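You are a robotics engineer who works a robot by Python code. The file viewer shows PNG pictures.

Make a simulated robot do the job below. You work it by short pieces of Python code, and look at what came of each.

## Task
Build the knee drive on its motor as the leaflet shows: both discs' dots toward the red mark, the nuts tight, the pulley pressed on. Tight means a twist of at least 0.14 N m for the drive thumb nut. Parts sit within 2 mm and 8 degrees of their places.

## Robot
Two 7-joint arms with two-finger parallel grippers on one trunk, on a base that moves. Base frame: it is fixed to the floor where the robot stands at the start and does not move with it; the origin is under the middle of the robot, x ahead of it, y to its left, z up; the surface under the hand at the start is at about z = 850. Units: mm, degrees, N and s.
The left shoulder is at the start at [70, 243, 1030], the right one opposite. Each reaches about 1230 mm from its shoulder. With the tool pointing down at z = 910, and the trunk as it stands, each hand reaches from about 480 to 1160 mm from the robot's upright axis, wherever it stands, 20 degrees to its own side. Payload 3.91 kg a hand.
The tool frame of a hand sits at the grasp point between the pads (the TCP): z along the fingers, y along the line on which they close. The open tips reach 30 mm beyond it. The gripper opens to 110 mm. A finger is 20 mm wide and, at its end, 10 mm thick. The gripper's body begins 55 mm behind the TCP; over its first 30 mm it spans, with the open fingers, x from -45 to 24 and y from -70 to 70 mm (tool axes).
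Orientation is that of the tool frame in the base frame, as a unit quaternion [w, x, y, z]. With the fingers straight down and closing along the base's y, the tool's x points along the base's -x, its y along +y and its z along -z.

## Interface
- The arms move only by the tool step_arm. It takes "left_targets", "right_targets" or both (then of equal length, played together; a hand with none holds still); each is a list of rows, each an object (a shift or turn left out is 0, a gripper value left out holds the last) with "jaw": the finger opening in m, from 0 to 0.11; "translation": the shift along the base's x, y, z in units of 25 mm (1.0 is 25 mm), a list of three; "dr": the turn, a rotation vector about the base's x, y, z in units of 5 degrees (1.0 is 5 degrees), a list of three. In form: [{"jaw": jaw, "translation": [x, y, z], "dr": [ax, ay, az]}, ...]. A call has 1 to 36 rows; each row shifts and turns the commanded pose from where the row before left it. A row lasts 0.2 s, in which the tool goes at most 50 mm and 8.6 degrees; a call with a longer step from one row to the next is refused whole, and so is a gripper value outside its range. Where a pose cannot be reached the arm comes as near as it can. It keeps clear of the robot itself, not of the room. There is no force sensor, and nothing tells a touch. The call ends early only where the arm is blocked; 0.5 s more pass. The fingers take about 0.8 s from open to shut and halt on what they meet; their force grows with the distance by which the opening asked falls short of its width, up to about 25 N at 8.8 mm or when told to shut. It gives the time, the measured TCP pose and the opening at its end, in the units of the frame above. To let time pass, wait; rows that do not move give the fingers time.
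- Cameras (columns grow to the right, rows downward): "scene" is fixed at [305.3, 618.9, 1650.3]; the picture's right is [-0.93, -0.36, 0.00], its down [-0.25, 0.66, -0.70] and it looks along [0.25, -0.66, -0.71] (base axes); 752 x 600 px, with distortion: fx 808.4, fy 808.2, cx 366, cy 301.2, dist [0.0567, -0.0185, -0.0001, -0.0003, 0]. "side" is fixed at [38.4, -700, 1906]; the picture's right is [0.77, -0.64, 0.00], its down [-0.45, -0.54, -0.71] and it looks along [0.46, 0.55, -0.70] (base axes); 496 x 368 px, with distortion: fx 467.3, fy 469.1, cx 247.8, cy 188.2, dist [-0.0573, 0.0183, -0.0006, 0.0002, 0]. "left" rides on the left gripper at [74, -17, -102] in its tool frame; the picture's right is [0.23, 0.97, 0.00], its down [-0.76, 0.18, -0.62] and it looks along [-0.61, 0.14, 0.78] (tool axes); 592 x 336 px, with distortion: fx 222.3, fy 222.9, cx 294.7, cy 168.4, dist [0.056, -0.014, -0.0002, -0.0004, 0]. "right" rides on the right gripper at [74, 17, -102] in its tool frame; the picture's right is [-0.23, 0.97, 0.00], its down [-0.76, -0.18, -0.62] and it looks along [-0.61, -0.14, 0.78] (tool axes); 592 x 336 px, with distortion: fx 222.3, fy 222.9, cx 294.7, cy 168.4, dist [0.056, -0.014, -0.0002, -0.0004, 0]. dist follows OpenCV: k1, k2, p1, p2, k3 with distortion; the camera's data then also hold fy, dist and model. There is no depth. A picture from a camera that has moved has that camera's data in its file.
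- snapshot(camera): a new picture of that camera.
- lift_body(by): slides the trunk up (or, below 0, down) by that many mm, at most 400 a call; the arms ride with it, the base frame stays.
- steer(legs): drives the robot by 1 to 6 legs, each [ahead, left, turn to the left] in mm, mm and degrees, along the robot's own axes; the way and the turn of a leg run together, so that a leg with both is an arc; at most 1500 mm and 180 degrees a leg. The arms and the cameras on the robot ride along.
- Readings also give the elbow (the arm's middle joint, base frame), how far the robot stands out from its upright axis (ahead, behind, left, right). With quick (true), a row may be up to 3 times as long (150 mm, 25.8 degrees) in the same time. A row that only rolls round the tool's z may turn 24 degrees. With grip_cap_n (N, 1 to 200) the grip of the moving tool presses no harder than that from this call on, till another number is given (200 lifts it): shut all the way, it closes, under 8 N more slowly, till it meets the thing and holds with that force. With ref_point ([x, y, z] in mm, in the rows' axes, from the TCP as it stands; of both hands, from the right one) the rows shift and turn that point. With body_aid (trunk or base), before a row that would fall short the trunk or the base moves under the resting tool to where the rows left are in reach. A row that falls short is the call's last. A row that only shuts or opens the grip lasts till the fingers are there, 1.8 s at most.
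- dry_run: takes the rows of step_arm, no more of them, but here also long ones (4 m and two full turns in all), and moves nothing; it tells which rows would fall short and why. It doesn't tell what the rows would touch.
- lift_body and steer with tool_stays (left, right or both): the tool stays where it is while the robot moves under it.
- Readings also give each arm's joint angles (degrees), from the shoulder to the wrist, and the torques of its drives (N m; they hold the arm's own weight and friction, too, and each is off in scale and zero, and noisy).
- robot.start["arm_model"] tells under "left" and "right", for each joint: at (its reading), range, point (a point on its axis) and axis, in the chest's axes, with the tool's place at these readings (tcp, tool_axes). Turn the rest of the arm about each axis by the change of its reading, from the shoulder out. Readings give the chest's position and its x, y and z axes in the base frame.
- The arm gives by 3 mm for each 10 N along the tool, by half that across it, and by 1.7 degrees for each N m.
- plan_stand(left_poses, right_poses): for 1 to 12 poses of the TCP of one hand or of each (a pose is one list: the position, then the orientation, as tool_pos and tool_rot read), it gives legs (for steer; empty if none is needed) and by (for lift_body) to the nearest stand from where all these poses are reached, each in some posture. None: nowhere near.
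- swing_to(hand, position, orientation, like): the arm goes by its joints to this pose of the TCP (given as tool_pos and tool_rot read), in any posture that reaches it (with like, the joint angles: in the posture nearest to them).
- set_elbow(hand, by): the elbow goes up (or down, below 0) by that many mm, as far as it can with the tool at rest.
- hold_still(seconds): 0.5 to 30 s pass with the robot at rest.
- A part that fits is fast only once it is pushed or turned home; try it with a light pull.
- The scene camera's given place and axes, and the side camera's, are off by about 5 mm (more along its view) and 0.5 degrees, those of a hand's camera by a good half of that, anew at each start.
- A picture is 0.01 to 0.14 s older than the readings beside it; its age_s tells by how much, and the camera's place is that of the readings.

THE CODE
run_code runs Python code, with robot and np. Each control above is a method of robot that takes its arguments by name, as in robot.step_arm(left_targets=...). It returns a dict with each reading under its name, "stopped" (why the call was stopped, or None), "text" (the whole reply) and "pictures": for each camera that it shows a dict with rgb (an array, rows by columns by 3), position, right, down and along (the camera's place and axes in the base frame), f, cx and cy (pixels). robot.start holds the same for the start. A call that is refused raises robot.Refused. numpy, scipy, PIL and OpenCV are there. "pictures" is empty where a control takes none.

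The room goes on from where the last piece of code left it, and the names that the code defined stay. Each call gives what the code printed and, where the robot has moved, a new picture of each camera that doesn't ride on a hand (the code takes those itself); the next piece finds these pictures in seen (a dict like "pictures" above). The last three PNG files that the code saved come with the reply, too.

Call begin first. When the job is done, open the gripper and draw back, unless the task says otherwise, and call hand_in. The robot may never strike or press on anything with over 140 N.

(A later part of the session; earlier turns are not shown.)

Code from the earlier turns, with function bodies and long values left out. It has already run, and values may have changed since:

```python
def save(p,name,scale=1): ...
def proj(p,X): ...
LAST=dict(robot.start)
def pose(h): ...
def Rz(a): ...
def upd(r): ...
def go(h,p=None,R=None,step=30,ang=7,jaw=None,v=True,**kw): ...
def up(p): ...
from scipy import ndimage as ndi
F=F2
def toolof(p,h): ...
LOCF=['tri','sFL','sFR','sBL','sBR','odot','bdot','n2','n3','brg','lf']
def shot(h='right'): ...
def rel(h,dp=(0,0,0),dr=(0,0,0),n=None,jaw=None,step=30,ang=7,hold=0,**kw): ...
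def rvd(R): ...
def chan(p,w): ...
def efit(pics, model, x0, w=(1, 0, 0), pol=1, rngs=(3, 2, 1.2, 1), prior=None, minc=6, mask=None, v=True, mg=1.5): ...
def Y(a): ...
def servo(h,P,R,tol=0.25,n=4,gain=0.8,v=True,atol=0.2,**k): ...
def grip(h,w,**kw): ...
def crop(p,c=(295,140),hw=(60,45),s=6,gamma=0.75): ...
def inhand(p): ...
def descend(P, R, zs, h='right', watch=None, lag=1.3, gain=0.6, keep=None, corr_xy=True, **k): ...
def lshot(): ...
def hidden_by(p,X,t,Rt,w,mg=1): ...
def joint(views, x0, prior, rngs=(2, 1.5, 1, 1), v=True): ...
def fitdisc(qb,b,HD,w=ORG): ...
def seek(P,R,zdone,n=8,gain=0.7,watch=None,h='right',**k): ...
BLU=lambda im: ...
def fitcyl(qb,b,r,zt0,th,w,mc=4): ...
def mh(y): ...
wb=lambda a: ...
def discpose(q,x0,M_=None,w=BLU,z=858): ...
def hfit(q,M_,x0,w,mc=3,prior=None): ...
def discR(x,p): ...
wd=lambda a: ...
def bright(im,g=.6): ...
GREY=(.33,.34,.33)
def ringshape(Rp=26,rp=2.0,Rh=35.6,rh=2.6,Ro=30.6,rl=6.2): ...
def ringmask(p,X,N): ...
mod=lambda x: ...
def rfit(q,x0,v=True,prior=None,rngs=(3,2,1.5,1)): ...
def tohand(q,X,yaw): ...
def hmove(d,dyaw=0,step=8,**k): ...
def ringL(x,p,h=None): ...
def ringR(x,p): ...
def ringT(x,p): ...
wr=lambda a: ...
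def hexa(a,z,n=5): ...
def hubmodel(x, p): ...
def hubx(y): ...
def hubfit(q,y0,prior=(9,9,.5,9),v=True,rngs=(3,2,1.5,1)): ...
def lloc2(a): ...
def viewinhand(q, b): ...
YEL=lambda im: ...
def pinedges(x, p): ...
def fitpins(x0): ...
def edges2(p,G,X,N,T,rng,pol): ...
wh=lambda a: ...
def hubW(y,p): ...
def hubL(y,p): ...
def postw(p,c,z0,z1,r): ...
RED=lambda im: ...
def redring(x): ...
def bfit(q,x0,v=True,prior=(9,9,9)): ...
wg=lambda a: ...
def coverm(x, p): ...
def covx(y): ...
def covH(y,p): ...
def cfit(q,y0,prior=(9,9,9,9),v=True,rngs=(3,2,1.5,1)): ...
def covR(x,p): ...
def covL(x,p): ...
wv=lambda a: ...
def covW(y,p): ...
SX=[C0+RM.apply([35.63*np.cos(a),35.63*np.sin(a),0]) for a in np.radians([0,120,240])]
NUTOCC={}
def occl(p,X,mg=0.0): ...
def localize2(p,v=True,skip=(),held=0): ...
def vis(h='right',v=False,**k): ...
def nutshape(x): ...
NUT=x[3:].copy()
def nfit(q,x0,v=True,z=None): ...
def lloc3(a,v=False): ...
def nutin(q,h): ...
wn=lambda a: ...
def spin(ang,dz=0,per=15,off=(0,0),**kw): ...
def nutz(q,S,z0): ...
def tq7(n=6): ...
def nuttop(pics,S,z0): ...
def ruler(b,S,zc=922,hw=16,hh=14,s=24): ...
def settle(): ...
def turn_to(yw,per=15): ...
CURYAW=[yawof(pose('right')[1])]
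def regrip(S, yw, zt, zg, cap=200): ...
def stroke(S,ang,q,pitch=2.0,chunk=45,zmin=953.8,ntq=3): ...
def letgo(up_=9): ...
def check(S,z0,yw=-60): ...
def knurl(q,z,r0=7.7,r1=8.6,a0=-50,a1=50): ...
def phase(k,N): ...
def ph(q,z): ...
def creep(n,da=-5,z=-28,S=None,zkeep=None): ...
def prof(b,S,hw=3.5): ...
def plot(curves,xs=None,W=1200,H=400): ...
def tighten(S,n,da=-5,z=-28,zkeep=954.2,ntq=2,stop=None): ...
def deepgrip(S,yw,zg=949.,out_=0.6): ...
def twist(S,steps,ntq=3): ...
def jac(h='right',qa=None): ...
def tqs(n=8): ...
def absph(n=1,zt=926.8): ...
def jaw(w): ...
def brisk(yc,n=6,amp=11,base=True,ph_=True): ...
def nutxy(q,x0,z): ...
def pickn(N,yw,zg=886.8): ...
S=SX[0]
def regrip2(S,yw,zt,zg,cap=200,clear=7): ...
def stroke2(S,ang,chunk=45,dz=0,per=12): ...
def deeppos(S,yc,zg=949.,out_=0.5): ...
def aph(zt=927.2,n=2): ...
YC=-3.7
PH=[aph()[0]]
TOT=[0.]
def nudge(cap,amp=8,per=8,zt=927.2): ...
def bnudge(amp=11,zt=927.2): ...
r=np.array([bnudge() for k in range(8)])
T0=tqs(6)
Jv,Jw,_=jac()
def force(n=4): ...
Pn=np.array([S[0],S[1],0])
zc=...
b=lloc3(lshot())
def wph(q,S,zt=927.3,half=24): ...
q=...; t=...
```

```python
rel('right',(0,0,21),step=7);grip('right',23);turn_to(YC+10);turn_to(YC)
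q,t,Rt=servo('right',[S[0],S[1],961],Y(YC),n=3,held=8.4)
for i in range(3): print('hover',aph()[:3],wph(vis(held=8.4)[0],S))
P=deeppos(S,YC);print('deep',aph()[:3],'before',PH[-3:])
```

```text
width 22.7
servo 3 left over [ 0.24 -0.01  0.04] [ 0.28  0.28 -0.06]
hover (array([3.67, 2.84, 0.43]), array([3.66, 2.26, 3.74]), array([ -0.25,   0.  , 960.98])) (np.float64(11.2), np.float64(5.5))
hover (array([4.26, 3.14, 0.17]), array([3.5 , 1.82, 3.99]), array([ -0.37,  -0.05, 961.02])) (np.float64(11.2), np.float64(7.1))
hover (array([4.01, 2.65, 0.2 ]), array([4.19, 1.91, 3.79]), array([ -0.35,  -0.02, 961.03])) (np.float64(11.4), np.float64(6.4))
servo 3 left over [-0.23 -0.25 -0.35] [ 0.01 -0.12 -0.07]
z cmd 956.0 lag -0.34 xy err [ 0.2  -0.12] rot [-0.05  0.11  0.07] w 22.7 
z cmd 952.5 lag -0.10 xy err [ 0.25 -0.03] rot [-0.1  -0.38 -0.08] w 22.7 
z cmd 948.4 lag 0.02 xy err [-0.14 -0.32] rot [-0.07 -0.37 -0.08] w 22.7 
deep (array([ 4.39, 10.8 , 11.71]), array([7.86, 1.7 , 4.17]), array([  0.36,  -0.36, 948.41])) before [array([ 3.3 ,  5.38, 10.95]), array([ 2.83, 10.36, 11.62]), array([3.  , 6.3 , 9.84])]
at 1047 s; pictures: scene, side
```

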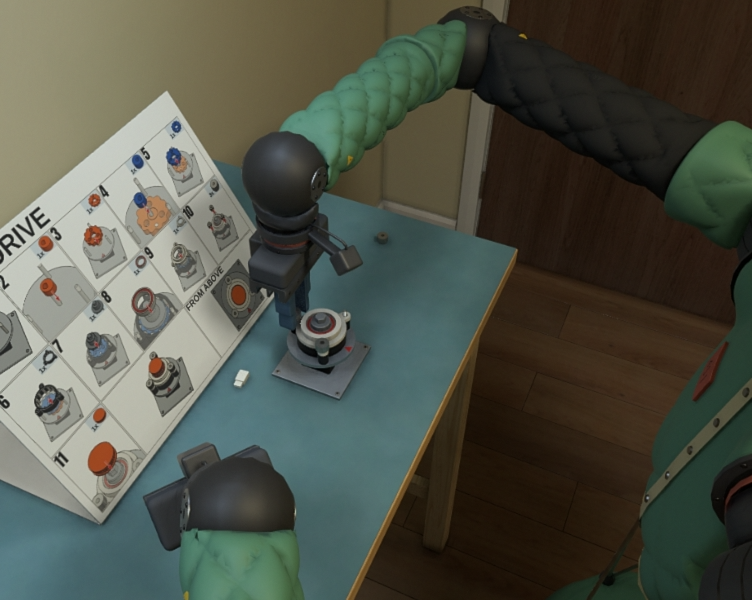

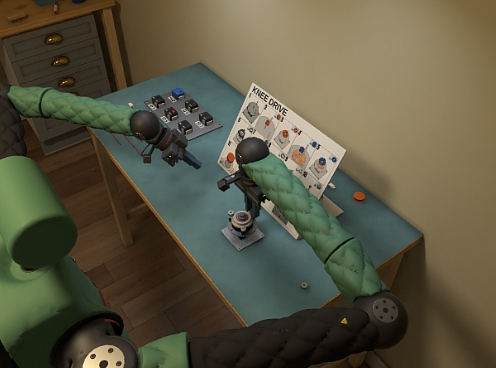

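```python
rel('right',(0,0,13),n=2)
def hoverph(zt=927.2):
    q,t,Rt=servo('right',[S[0],S[1],961],Y(YC),n=2,held=8.4,v=False);p_,a_,t,q=aph(zt,n=3);w=wph(q,S,zt)
    return np.r_[p_,w[0]],np.r_[a_,w[1]],t
def thumb(lag,amp=9,gap=10,ztop=958.0,per=24,reps=1):
    # starts and ends hovering at about 961 with yaw YC
    turn_to(YC+amp);jaw(gap);q,t,Rt=vis(held=8.4);Pn=np.array([S[0],S[1],0]);d=(Pn-t)*.6;dz=t[2]-ztop;d[2]=-dz-2;rel('right',d,step=4)
    q,t,Rt=vis(held=8.4)
    if np.linalg.norm((t-Pn)[:2])>1.8 or abs(t[2]-ztop)>1.2 or abs(LAST['right_width']-gap)>1.5: print('off',t-Pn,LAST['right_width']);rel('right',(0,0,dz+2));jaw(23);turn_to(YC);return
    r=rel('right',(0,0,-(lag-2)),step=5)
    if r.get('stopped'):return
    Fz=force(2);turn_to(YC,per=per);tq=LAST['right_joint torques'][6];q,t,Rt=vis(held=8.4);w=LAST['right_width']
    rel('right',(0,0,lag+dz),step=8);jaw(23)
    print('lag',lag,'F',Fz,'tq',tq,'at',t-Pn,'w',w)
HP=[hoverph()];print(HP[-1])
def report():
    HP.append(hoverph());print('   adv',((HP[-2][0]-HP[-1][0]+2)%12-2).round(1),'amp',HP[-1][1].round(0))
for lag in(18,23,23):
    thumb(lag);report()
```

```text
(array([3.64, 8.33, 8.73, 8.2 ]), array([ 7.93,  8.04,  5.26, 14.2 ]), array([  0.14,  -0.07, 961.01]))
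lag 18 F [  1.63   1.64 -43.9 ] tq -0.04 at [  0.34   0.5  957.91] w 9.8
   adv [4.9 4.7 3.  3.7] amp [7. 3. 6. 7.]
lag 23 F [  4.23   4.77 -59.69] tq -0.01 at [ -0.67   0.35 957.99] w 10.0
   adv [7.7 6.9 9.4 9.7] amp [ 6.  4.  3. 10.]
lag 23 F [  3.41  -1.17 -57.64] tq 0.15 at [ -0.64  -0.39 957.79] w 9.3
   adv [ 0.4  9.7 -2.   9.1] amp [7. 5. 4. 6.]
at 1071 s; pictures: scene, side
```

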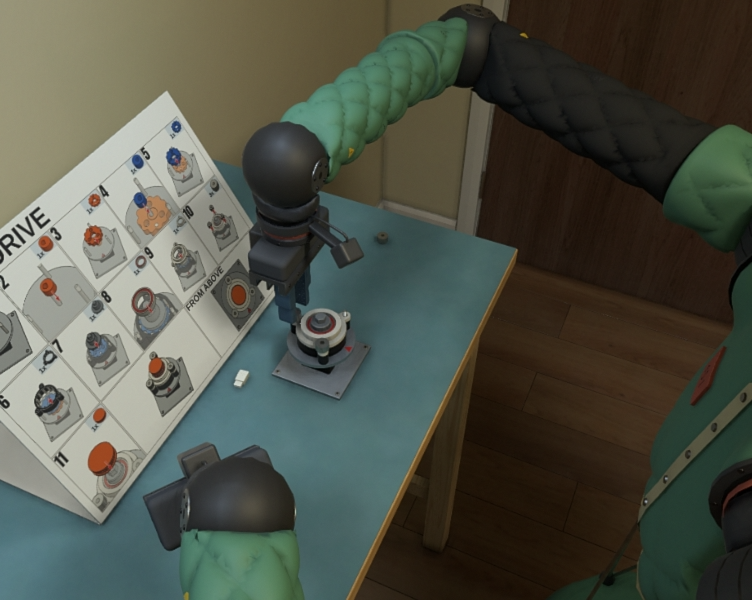

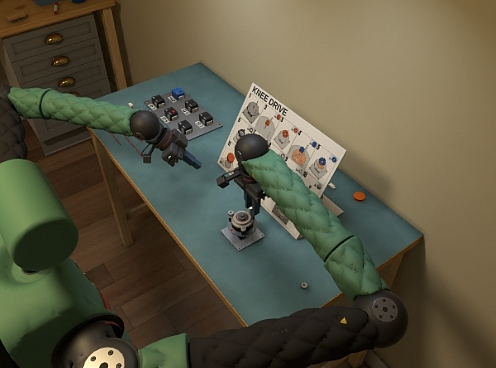

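```python
for lag,amp in((25,40),(25,24),(25,9),(25,9),(25,9)):
    thumb(lag,amp=amp);report()
```

```text
lag 25 F [  2.37  -1.09 -62.33] tq -0.07 at [  0.4    0.61 957.94] w 9.9
   adv [ 7.6 -0.3  9.4  9.8] amp [6. 5. 6. 9.]
lag 25 F [ -0.65  -1.4  -61.75] tq 0.15 at [ -1.36  -0.89 957.7 ] w 11.3
   adv [-0.3 -0.1  1.7  0.7] amp [ 7.  7.  5. 12.]
lag 25 F [  2.78   1.16 -61.34] tq 0.03 at [  0.35   0.01 957.74] w 10.8
   adv [ 0.1  1.5 -0.9 -0.4] amp [5. 2. 2. 6.]
STOPPED: stopped in row 5 (right hand): the arm was blocked; the commanded pose is now the measured one
   adv [ 0.5  2.1  7.6 -1. ] amp [11.  9.  4.  3.]
lag 25 F [  6.47   4.52 -63.92] tq 0.16 at [  0.13   0.04 957.78] w 10.0
   adv [0.1 6.3 2.4 0.9] amp [6. 3. 1. 4.]
at 1109 s; pictures: scene, side
```

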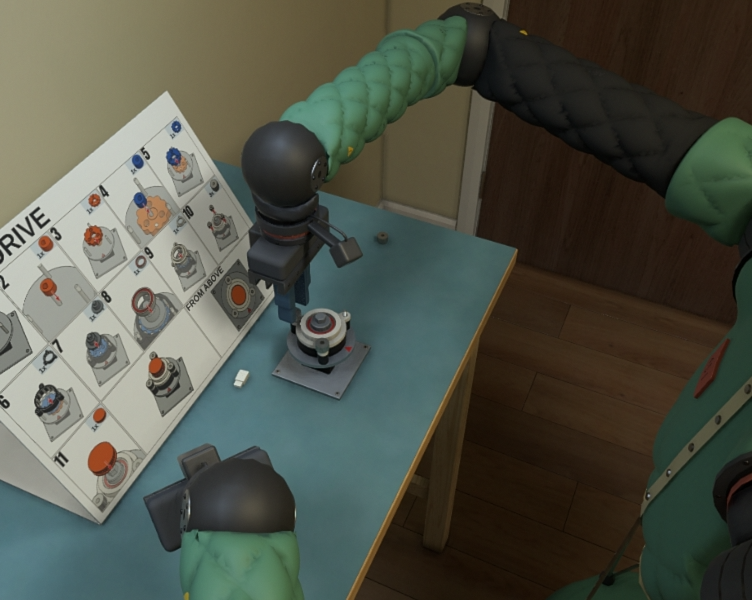

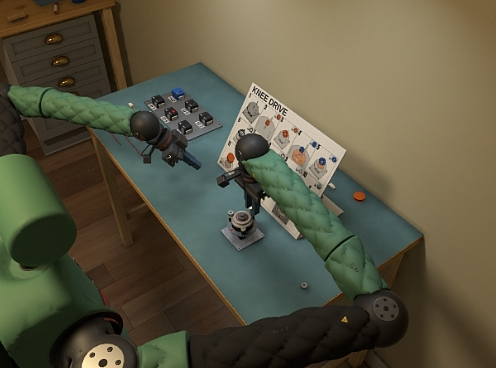

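```python
def thumb(lag,amp=9,gap=10.5,ztop=958.0,per=24):
    turn_to(YC+amp);jaw(gap);q,t,Rt=vis(held=8.4);Pn=np.array([S[0],S[1],0]);d=(Pn-t)*.6;dz=t[2]-ztop;d[2]=-dz-2;rel('right',d,step=4)
    q,t,Rt=vis(held=8.4)
    if np.linalg.norm((t-Pn)[:2])>1.8 or abs(t[2]-ztop)>1.2 or abs(LAST['right_width']-gap)>1.5: print('off',t-Pn,LAST['right_width']);rel('right',(0,0,dz+2));jaw(23);turn_to(YC);return
    r=rel('right',(0,0,-(lag-2)),step=5)
    if r.get('stopped'): rel('right',(0,0,4));jaw(23);turn_to(YC);return
    Fz=force(2);turn_to(YC,per=per);tq=LAST['right_joint torques'][6];q,t,Rt=vis(held=8.4);w=LAST['right_width']
    rel('right',(0,0,lag+dz),step=8);jaw(23)
    print('lag',lag,'F',Fz,'tq',tq,'at',t-Pn,'w',w)
NUTOCC[0]=(SX[0][0],SX[0][1],8.4,915,927.3)
rel('right',(0,0,20));S=SX[1];YC=-63.7;del NUTOCC[1]
turn_to(YC);go('right',[S[0],S[1],981],Y(YC));rel('right',(0,0,-14))
HP=[hoverph()];print(HP[-1]);T0=tqs(6);Jv,Jw,_=jac()
for lag,amp in((18,9),(23.5,9),(23.5,9)):
    thumb(lag,amp=amp,ztop=957.7);report()
```

```text
right at [579.6  37.1 979.6] err [-0.69  0.87 -1.4 ] rot err [-0.29  0.18 -0.15] w 22.9
(array([9.46, 9.89, 9.81, 8.1 ]), array([14.21, 12.53,  1.03,  5.2 ]), array([  0.58,   0.62, 961.03]))
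lag 18 F [  0.07   4.84 -49.21] tq 0.04 at [  1.08   0.54 958.64] w 9.8
   adv [ 2.6  2.9 -0.4  9.7] amp [13. 13.  2.  3.]
lag 23.5 F [  2.01   5.62 -60.06] tq 0.01 at [  0.44   0.12 958.33] w 10.2
   adv [0.9 0.4 0.7 2. ] amp [14. 13.  4.  6.]
lag 23.5 F [  4.25   2.22 -62.1 ] tq 0.09 at [ -0.1    0.63 958.32] w 10.0
   adv [0.4 1.4 3.2 2.9] amp [12. 15.  4.  8.]
at 1140 s; pictures: scene, side
```

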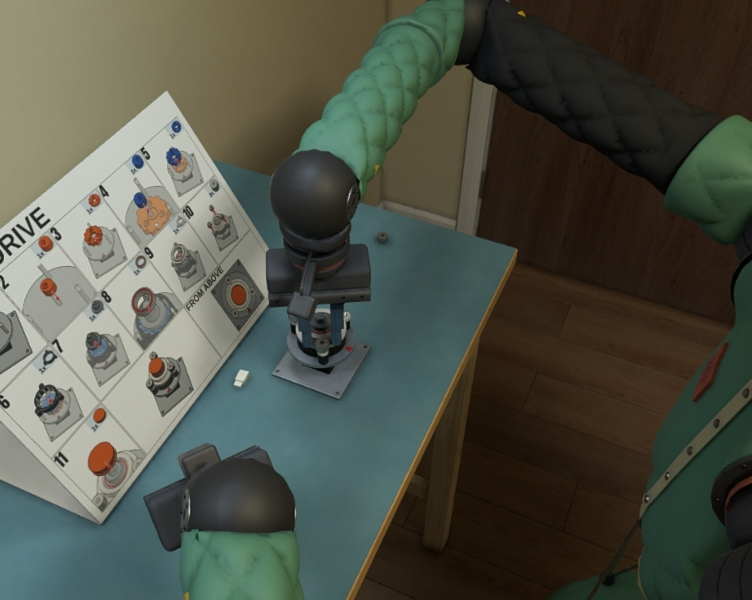

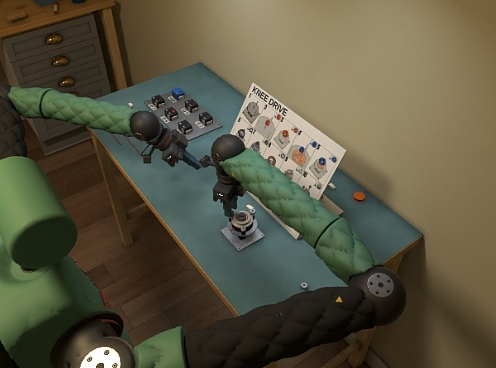

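```python
for lag,amp in((23.5,40),(23.5,24),(23.5,9)):
    thumb(lag,amp=amp,ztop=958.2);report()
NUTOCC[1]=(SX[1][0],SX[1][1],8.4,915,927.3)
```

```text
lag 23.5 F [  5.34   6.25 -57.7 ] tq -0.05 at [ -0.75  -0.5  958.31] w 9.8
   adv [6.1 5.9 4.2 3.2] amp [20. 11.  5.  7.]
lag 23.5 F [  5.39   2.75 -59.42] tq -0.02 at [  0.34  -0.46 958.01] w 10.4
   adv [0.8 0.6 1.  2. ] amp [16. 13.  4.  5.]
lag 23.5 F [  6.08   3.08 -59.44] tq -0.05 at [  0.99  -0.65 958.03] w 11.0
   adv [ 0.7  0.2 -0.4 -0.6] amp [15. 14.  3.  2.]
at 1163 s; pictures: scene, side
```

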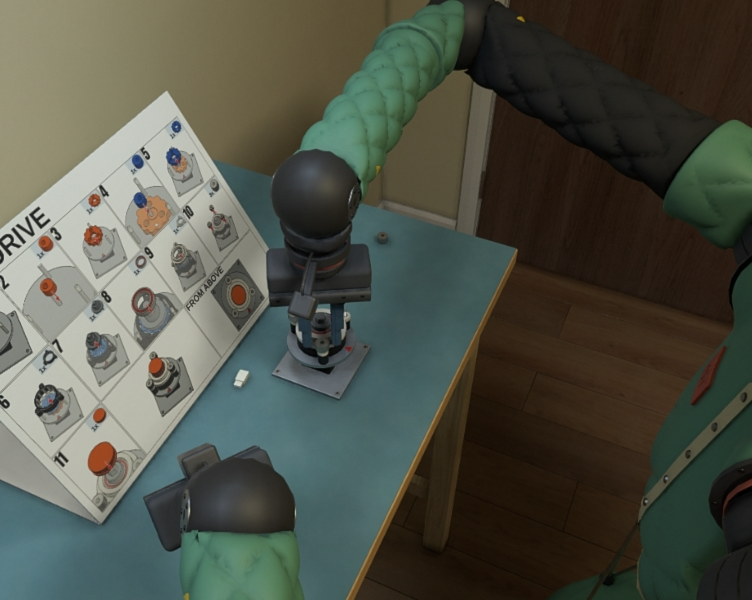

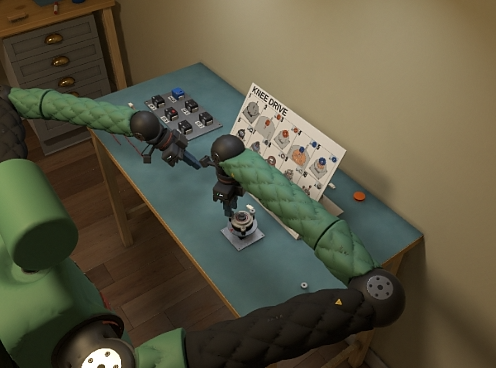

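```python
for lag,amp in((24,60),(24,60)):
    thumb(lag,amp=amp,ztop=958.1,gap=11);report()
rel('right',(0,0,40));N1=np.array(F['n1'],float)
go('right',[N1[0],N1[1],1000],Y(-63.7));turn_to(-30);go('right',[N1[0],N1[1],930],Y(-30))
q,t,Rt=vis(v=True);print(t);save(q['rgb'],'a.png')
```

```text
lag 24 F [  5.71   5.04 -60.32] tq 0.12 at [  0.92   0.38 958.67] w 11.6
   adv [4.1 3.8 4.7 5.3] amp [18. 13.  6.  7.]
STOPPED: stopped in row 3 (right hand): the arm was blocked; the commanded pose is now the measured one
lag 24 F [  6.33   0.43 -62.07] tq -0.11 at [  3.58   0.99 957.86] w 10.6
   adv [ 0.7  0.6  0.  -0.2] amp [16. 12.  2.  3.]
right at [ 602.8 -243.3 1000.5] err [-0.94 -1.1   0.5 ] rot err [0.12 0.19 0.1 ] w 23.3
right at [ 602.7 -241.8  928.8] err [-1.04  0.4  -1.2 ] rot err [-0.11  0.03  0.2 ] w 23.3
loc2 [ 0.38 -1.66 -0.17  0.07  0.03  0.01] {'n1': 0.02} edges 0 
[ 602.9  -239.91  929.18]
at 1187 s; pictures: scene, side, a.png
```

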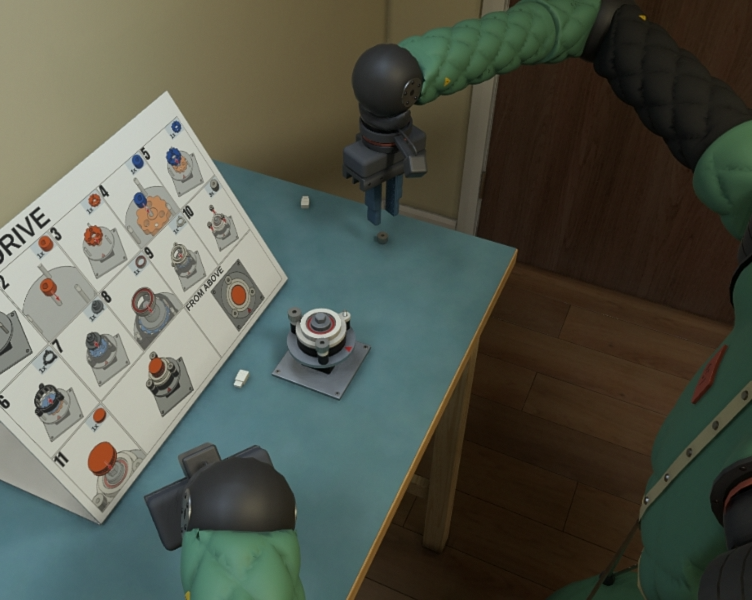

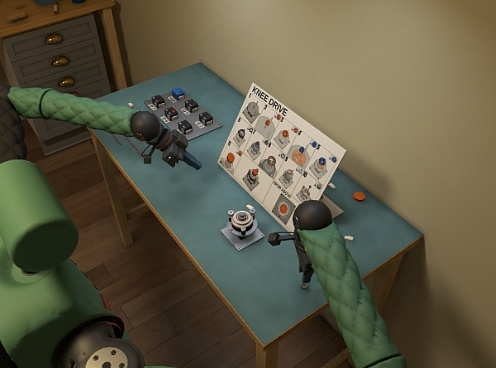

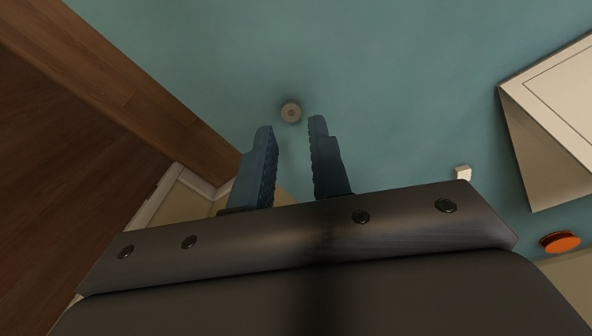

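```python
q,t,Rt=servo('right',[N1[0],N1[1],900],Y(-30),n=3)
q=pickn(N1,-30,zg=886.6);save(crop(q,(295,150),(70,55),6),'a.png')
```

```text
servo 3 left over [ 0.41 -0.34  0.82] [ 0.02 -0.03 -0.1 ]
width 26.1
fit [ 602.32 -242.28] n 23 mad 0.294
nut-hand [-1.85  2.71] 900.7286291540097
fit [ 603.42 -241.92] n 25 mad 0.35
nut-hand [2.61 0.9 ] 891.9132959501926
fit [ 604.09 -244.26] n 52 mad 0.122
nut-hand [ 0.5  -3.71] 889.5239910609913
fit [ 603.63 -242.18] n 51 mad 0.197
nut-hand [-1.43 -0.24] 885.1886074804951 885.8
at 1192 s; pictures: scene, side, a.png
```

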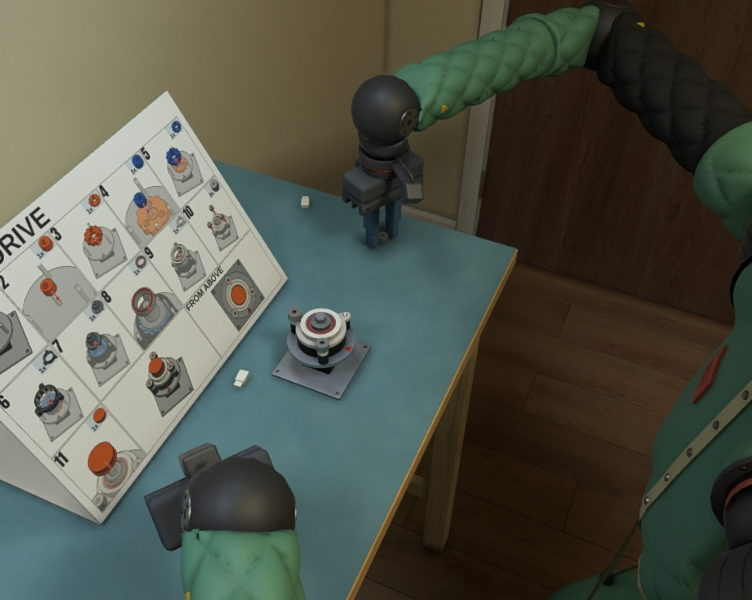

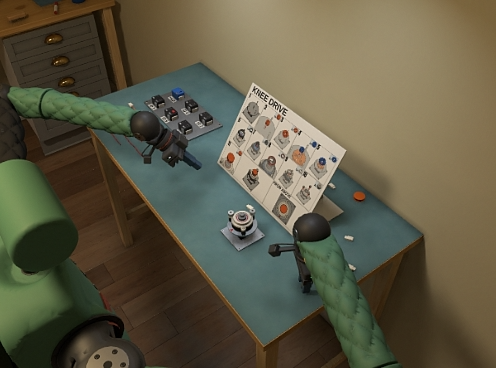

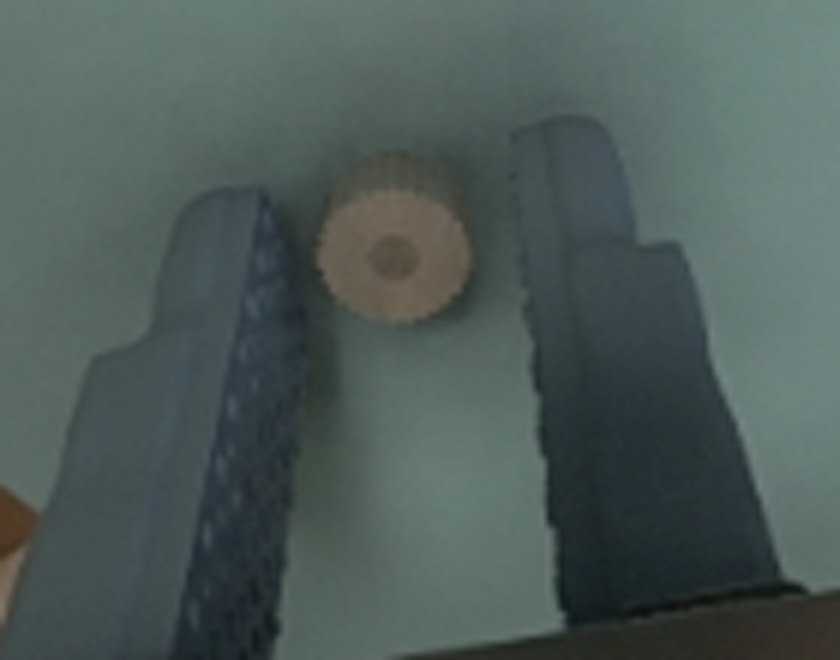

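```python
rel('right',(-1.1,-.2,1.8));q,t,Rt=vis();x=nutxy(q,N1,861.8);print(x-t[:2],t[2],pose('right')[0][2])
if np.linalg.norm(x-t[:2])>.6: rel('right',np.r_[(x-t[:2])*.6,0]);q,t,Rt=vis();x=nutxy(q,N1,861.8);print(x-t[:2],t[2],pose('right')[0][2])
grip('right',0,grip_cap_n=24);q=shot();t,Rt=toolof(q,'right');zin=861.8-t[2];print(zin,nfit(q,[0,0,zin]))
LOCF.remove('n1')
rel('right',(0,0,25),step=10);q=shot();h=nfit(q,[0,0,zin]);print(h,LAST['right_width']);save(crop(q,(295,150),(70,55),6),'a.png')
```

```text
fit [ 603.67 -242.11] n 52 mad 0.095
[ 0.16 -0.45] 887.988528514787 888.3
width 16.0
fit [1.07 0.26] n 36 mad 0.124
-26.19079907478624 [  1.07   0.26 -26.19]
fit [1.23 0.11] n 32 mad 0.176
[  1.23   0.11 -26.19] 16.0
at 1194 s; pictures: scene, side, a.png
```

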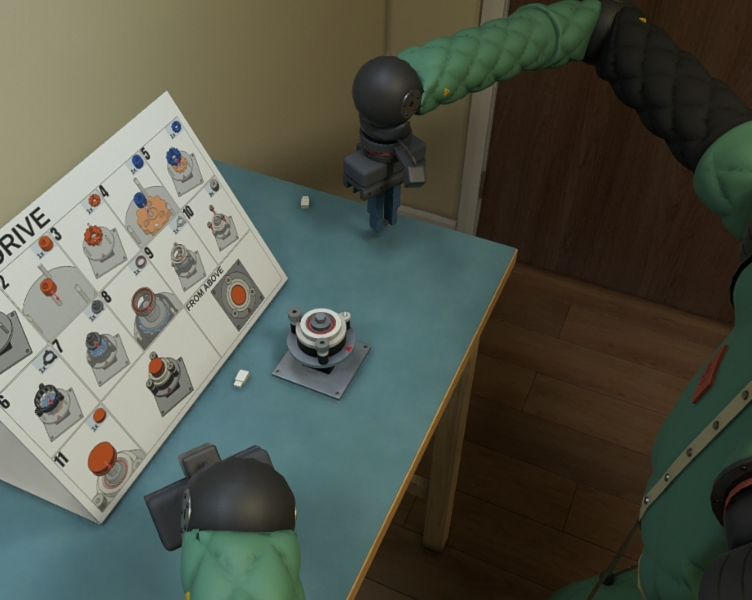

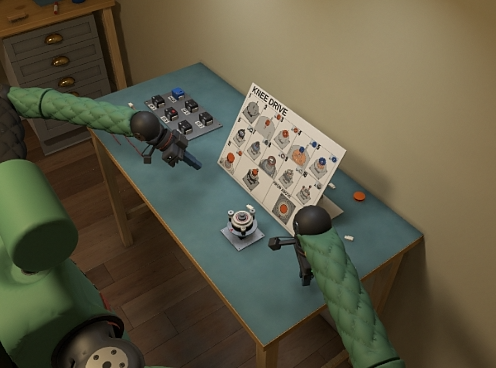

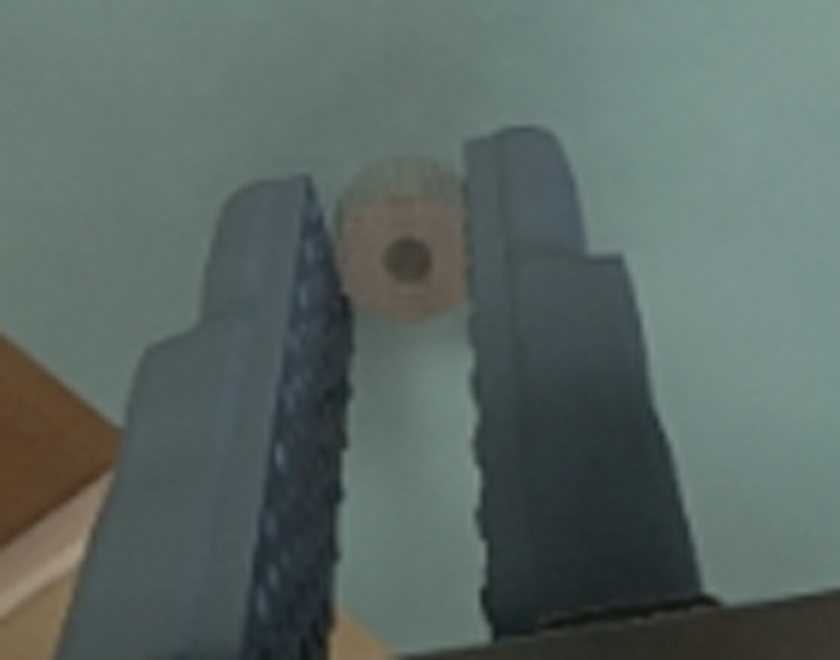

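```python
rel('right',(0,0,85));S=SX[2];turn_to(-90)
go('right',[S[0],S[1],995],Y(-90))
q,t,Rt=servo('right',[S[0],S[1],975],Y(-90),n=3,held=8.4);b=lloc3(lshot());print(t,q['q'])
c=viewinhand(q,b)
x=efit([inhand(q),c],lambda x:nutshape([x[0],x[1],x[2],*NUT]),[1.1,.1,-26.2],w=GREY,pol=0,rngs=(2,1.5,1),minc=2,mg=.5);print(x)
save(ruler(b,S,zc=942,hw=22,hh=15,s=22),'b.png');save(up(q),'a.png')
```

```text
right at [576.4 -25.2 994.1] err [ 0.05  0.16 -0.9 ] rot err [ 0.4  -0.24  0.4 ] w 15.5
servo 3 left over [-0.39  0.02  0.17] [-0.08  0.02  0.12]
[576.74 -25.37 974.83] (1, 72)
fit [  0.77   0.37 -25.5 ] n 77 mad 0.282
[  0.77   0.37 -25.5 ]
at 1201 s; pictures: scene, side, b.png, a.png
```

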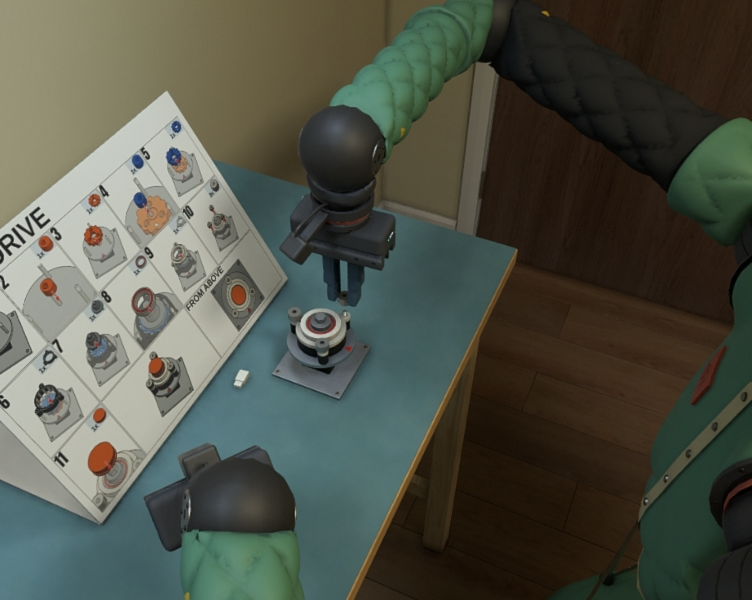

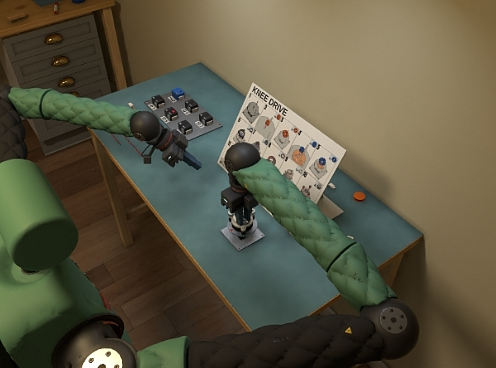

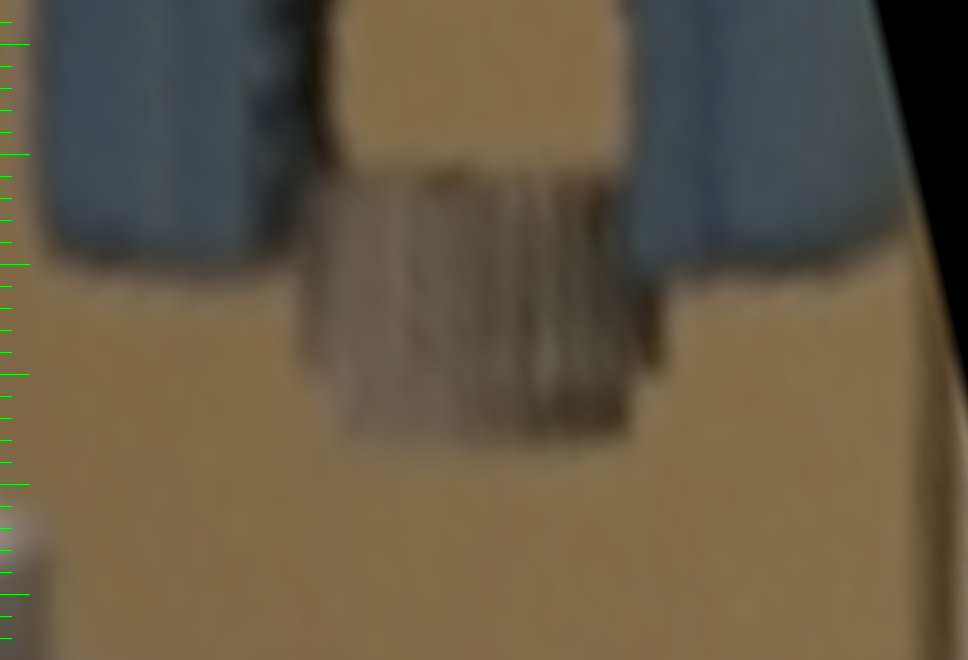

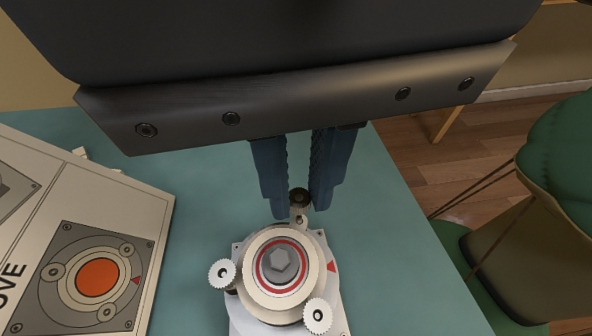

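```python
turn_to(-60);R=Y(-60);hin=np.array([0.85,0.22,0]);Pn=np.array([S[0],S[1],0])-Rz(-60).apply(hin)
q,t,Rt=servo('right',Pn+[0,0,963.5],R,n=4,held=8.4);print(q['q'],nfit(q,[.8,.2,-25.6]))
pics=descend(Pn,R,[961.3,960,958.5,957,955.8,954.7],lag=1.9,held=8.4,watch=lambda q:nfit(q,[.8,.2,-25.6],v=False))
b=lloc3(lshot());save(ruler(b,S,zc=930,hw=22,hh=15,s=22),'b.png');save(crop(pics[-1],(295,150),(70,55),6),'a.png')
```

```text
servo 4 left over [-0.15  0.16  0.19] [ 0.02  0.15 -0.09]
fit [0.81 0.25] n 35 mad 0.233
(3, 62) [  0.81   0.25 -25.6 ]
z cmd 961.3 lag 0.39 xy err [-0.41 -0.29] rot [ 0.11 -0.08  0.09] w 15.5 [  0.83   0.33 -25.6 ]
z cmd 960.0 lag -0.03 xy err [ 0.23 -0.11] rot [ 0.13 -0.07  0.1 ] w 15.5 [  0.84   0.32 -25.6 ]
z cmd 958.5 lag 0.95 xy err [0.24 0.27] rot [ 0.12 -0.13  0.13] w 15.5 [  0.81   0.27 -25.6 ]
z cmd 957.0 lag 0.60 xy err [0.24 0.16] rot [ 0.23 -0.1   0.1 ] w 15.5 [  0.36   0.36 -25.6 ]
z cmd 955.8 lag 1.82 xy err [0.3  0.14] rot [ 0.28 -0.05  0.12] w 15.5 [  0.36   0.36 -25.6 ]
z cmd 954.7 lag 2.83 xy err [0.3  0.11] rot [ 0.33 -0.09  0.12] w 15.5 [  0.46   0.29 -25.6 ]
LAGGING
at 1206 s; pictures: scene, side, b.png, a.png
```

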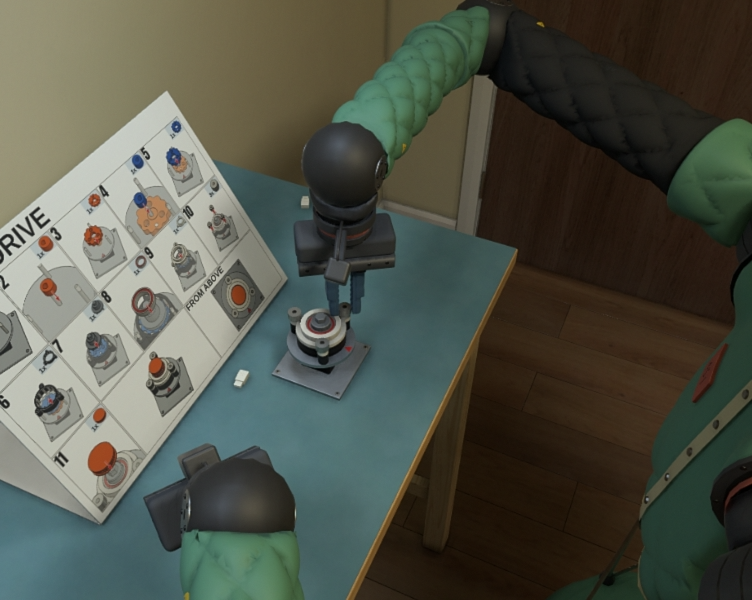

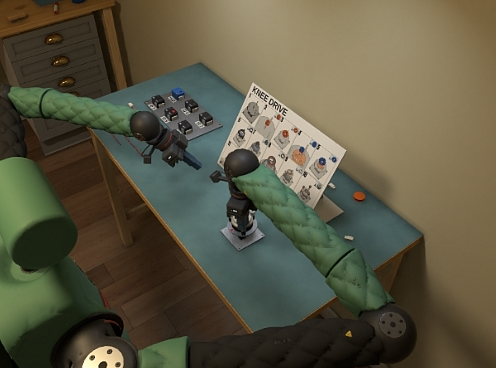

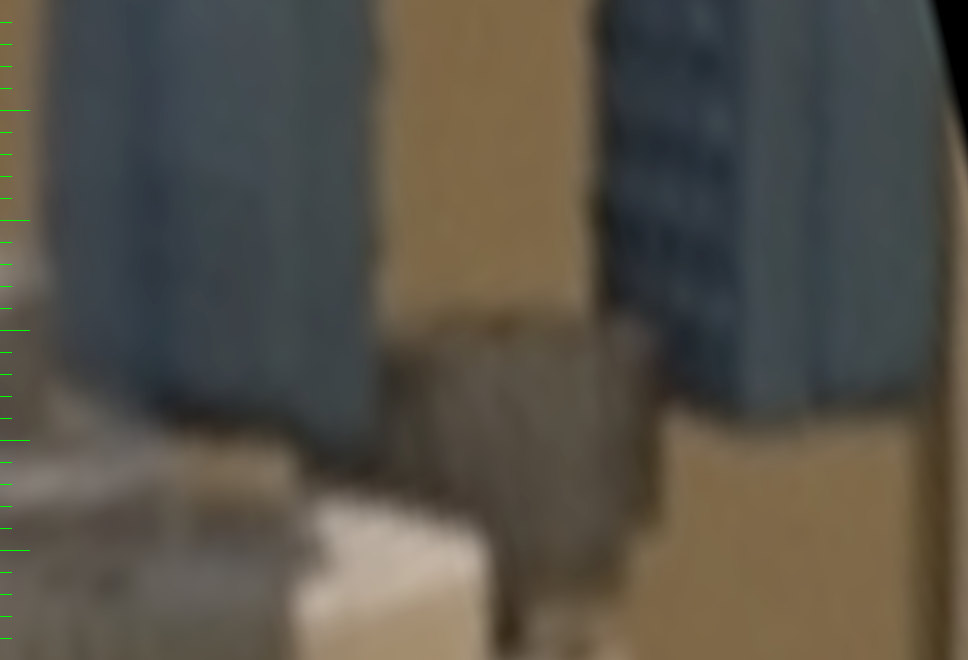

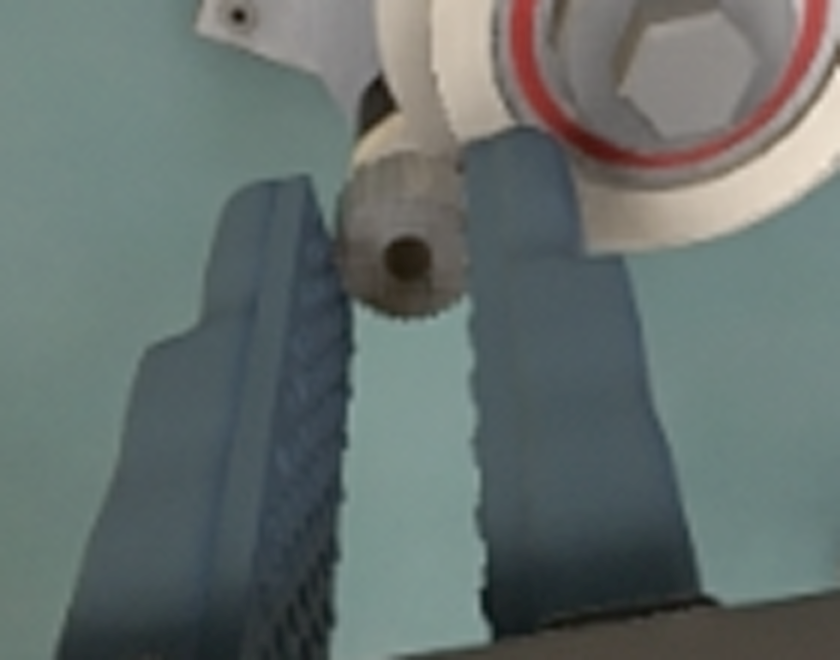

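```python
rel('right',(0,0,.6));q=stroke2(S,-165,chunk=41,dz=0);letgo(9)
x,q1,b=check(S,930,yw=-60);print(x,toolof(q1,'right')[0]);save(ruler(b,S,zc=925,hw=22,hh=15,s=22),'b.png');save(crop(q1,(295,150),(70,55),6),'a.png');rel('right',(0,0,-12))
```

```text
yaw -101 [  0.25   0.75 956.36] tq -0.13 w 15.4 (1, 61) rz 957.3 rot [-0.05 -0.66  0.01]
yaw -142 [  0.9    0.83 956.38] tq -0.1 w 15.7 (1, 60) rz 957.2 rot [-0.63 -0.08 -0.14]
yaw -184 [  2.54  -0.96 957.44] tq -0.23 w 15.7 (2, 41) rz 956.3 rot [0.4  1.16 0.65]
yaw -225 [  1.15  -1.43 957.47] tq -0.2 w 15.7 (2, 24) rz 956.1 rot [ 0.17  0.41 -0.  ]
width 23.4
fit [576.77 -25.45 930.15] n 41 mad 0.096
[576.77 -25.45 930.15] [575.26 -25.12 975.79]
at 1217 s; pictures: scene, side, b.png, a.png
```

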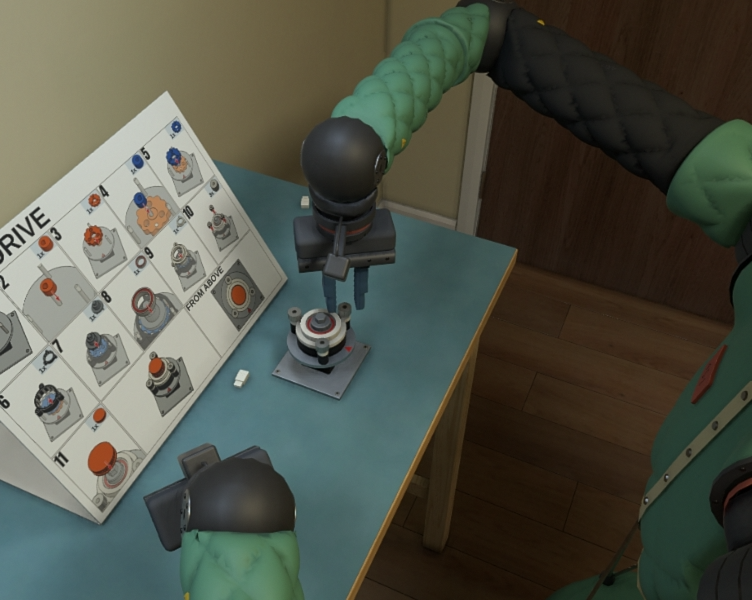

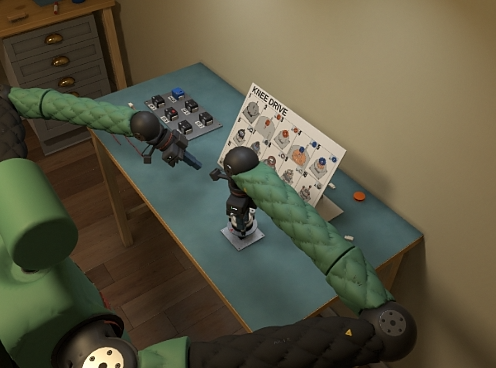

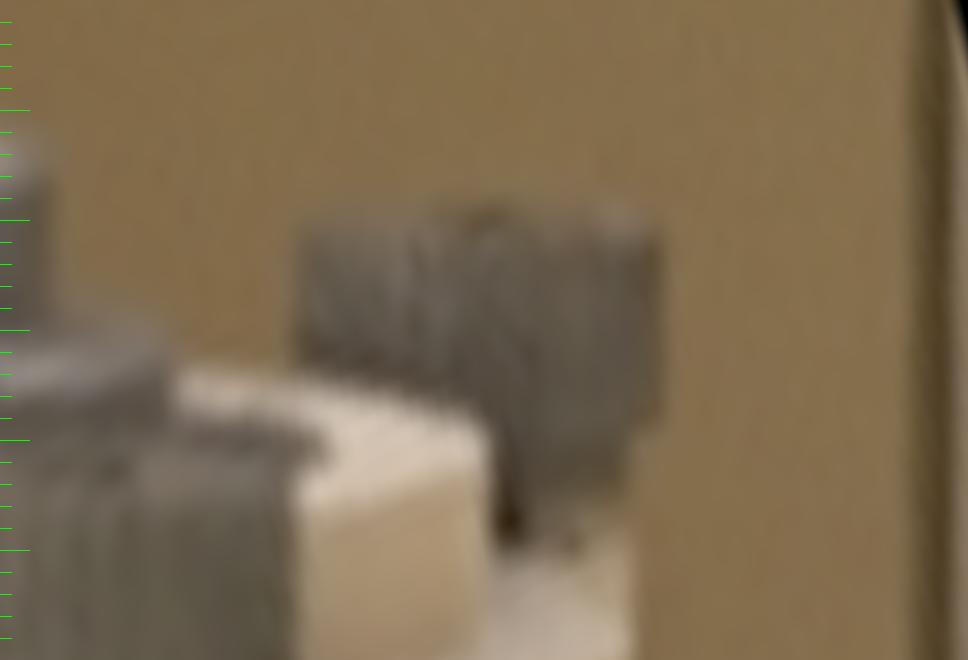

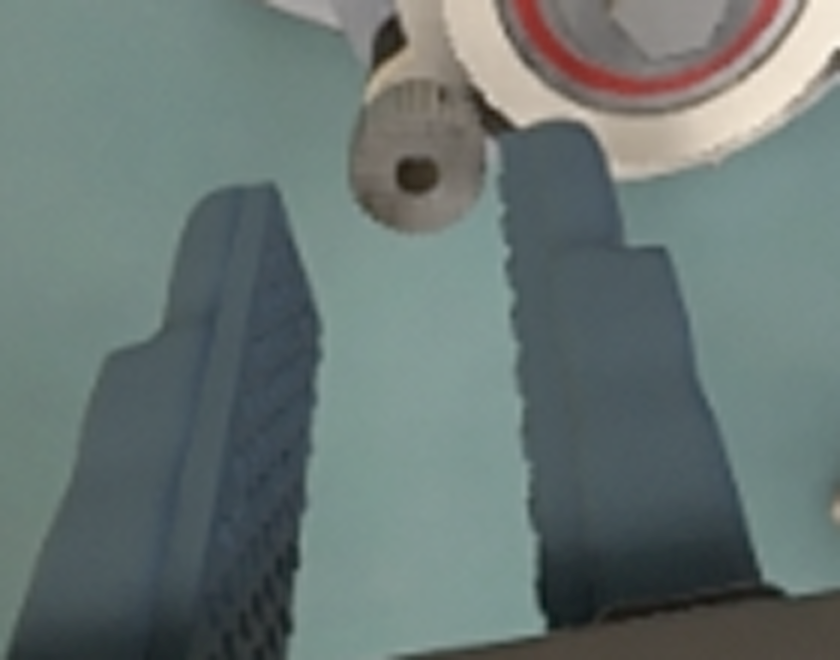

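```python
for zt,zg in((930,956),(929.5,955.7),(929,955.4)):
    q,t,Rt=regrip2(S,0,zt,zg);q=stroke2(S,-216,chunk=54);letgo(9)
x,q1,b=check(S,928.5,yw=-60);print(x,toolof(q1,'right')[0]);save(ruler(b,S,zc=925,hw=22,hh=15,s=22),'b.png');rel('right',(0,0,-12))
```

```text
width 15.5
nut seen [-0.29 -0.12] pre [  0.19   0.57 956.77] gripped [ -0.33  -0.18 956.6 ] (3, 28) reading z 955.8
yaw -54 [  0.59  -0.3  956.38] tq 0.03 w 15.5 (3, 57) rz 955.6 rot [ 0.07  0.46 -0.19]
yaw -108 [  0.13  -0.35 954.72] tq -0.15 w 15.5 (1, 54) rz 955.5 rot [-0.13  0.18  0.12]
yaw -162 [  0.55   0.1  955.23] tq -0.06 w 15.5 (1, 51) rz 955.4 rot [ 0.03  0.4  -0.35]
yaw -216 [  1.56  -1.74 956.13] tq -0.14 w 15.4 (2, 29) rz 954.6 rot [0.95 0.84 0.02]
width 23.3
width 15.3
nut seen [-0.32 -0.15] pre [ -0.09  -0.29 956.61] gripped [ -0.19  -0.27 956.61] (3, 28) reading z 956.4
yaw -54 [  0.75  -0.53 956.27] tq -0.22 w 15.3 (3, 57) rz 956.3 rot [0.42 0.65 0.43]
yaw -108 [  0.11  -0.49 954.56] tq -0.38 w 15.2 (1, 54) rz 955.1 rot [0.07 0.17 0.07]
yaw -162 [  0.32   0.16 955.15] tq -0.07 w 15.2 (1, 53) rz 954.9 rot [-0.08  0.13  0.11]
yaw -216 [  0.77  -1.02 956.56] tq -0.3 w 15.2 (2, 28) rz 954.8 rot [ 0.02  0.14 -0.11]
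width 23.7
width 15.3
nut seen [-0.45  0.05] pre [  0.09   0.12 956.28] gripped [ -0.14  -0.36 955.64] (3, 28) reading z 954.3
yaw -54 [  0.82  -0.35 955.37] tq -0.29 w 15.3 (3, 56) rz 954.2 rot [0.11 0.74 0.43]
yaw -108 [ -0.19  -0.24 954.18] tq -0.27 w 15.3 (1, 49) rz 954.5 rot [ 0.32 -0.16  0.06]
yaw -162 [ -0.02   0.17 954.15] tq -0.3 w 15.3 (1, 52) rz 954.4 rot [ 0.02 -0.11  0.17]
yaw -216 [  1.39  -1.09 955.22] tq -0.25 w 15.3 (2, 27) rz 954.3 rot [ 0.25  0.72 -0.12]
width 23.2
fit [576.66 -25.32 928.84] n 50 mad 0.1
[576.66 -25.32 928.84] [577.05 -25.64 976.42]
at 1262 s; pictures: scene, side, b.png
```

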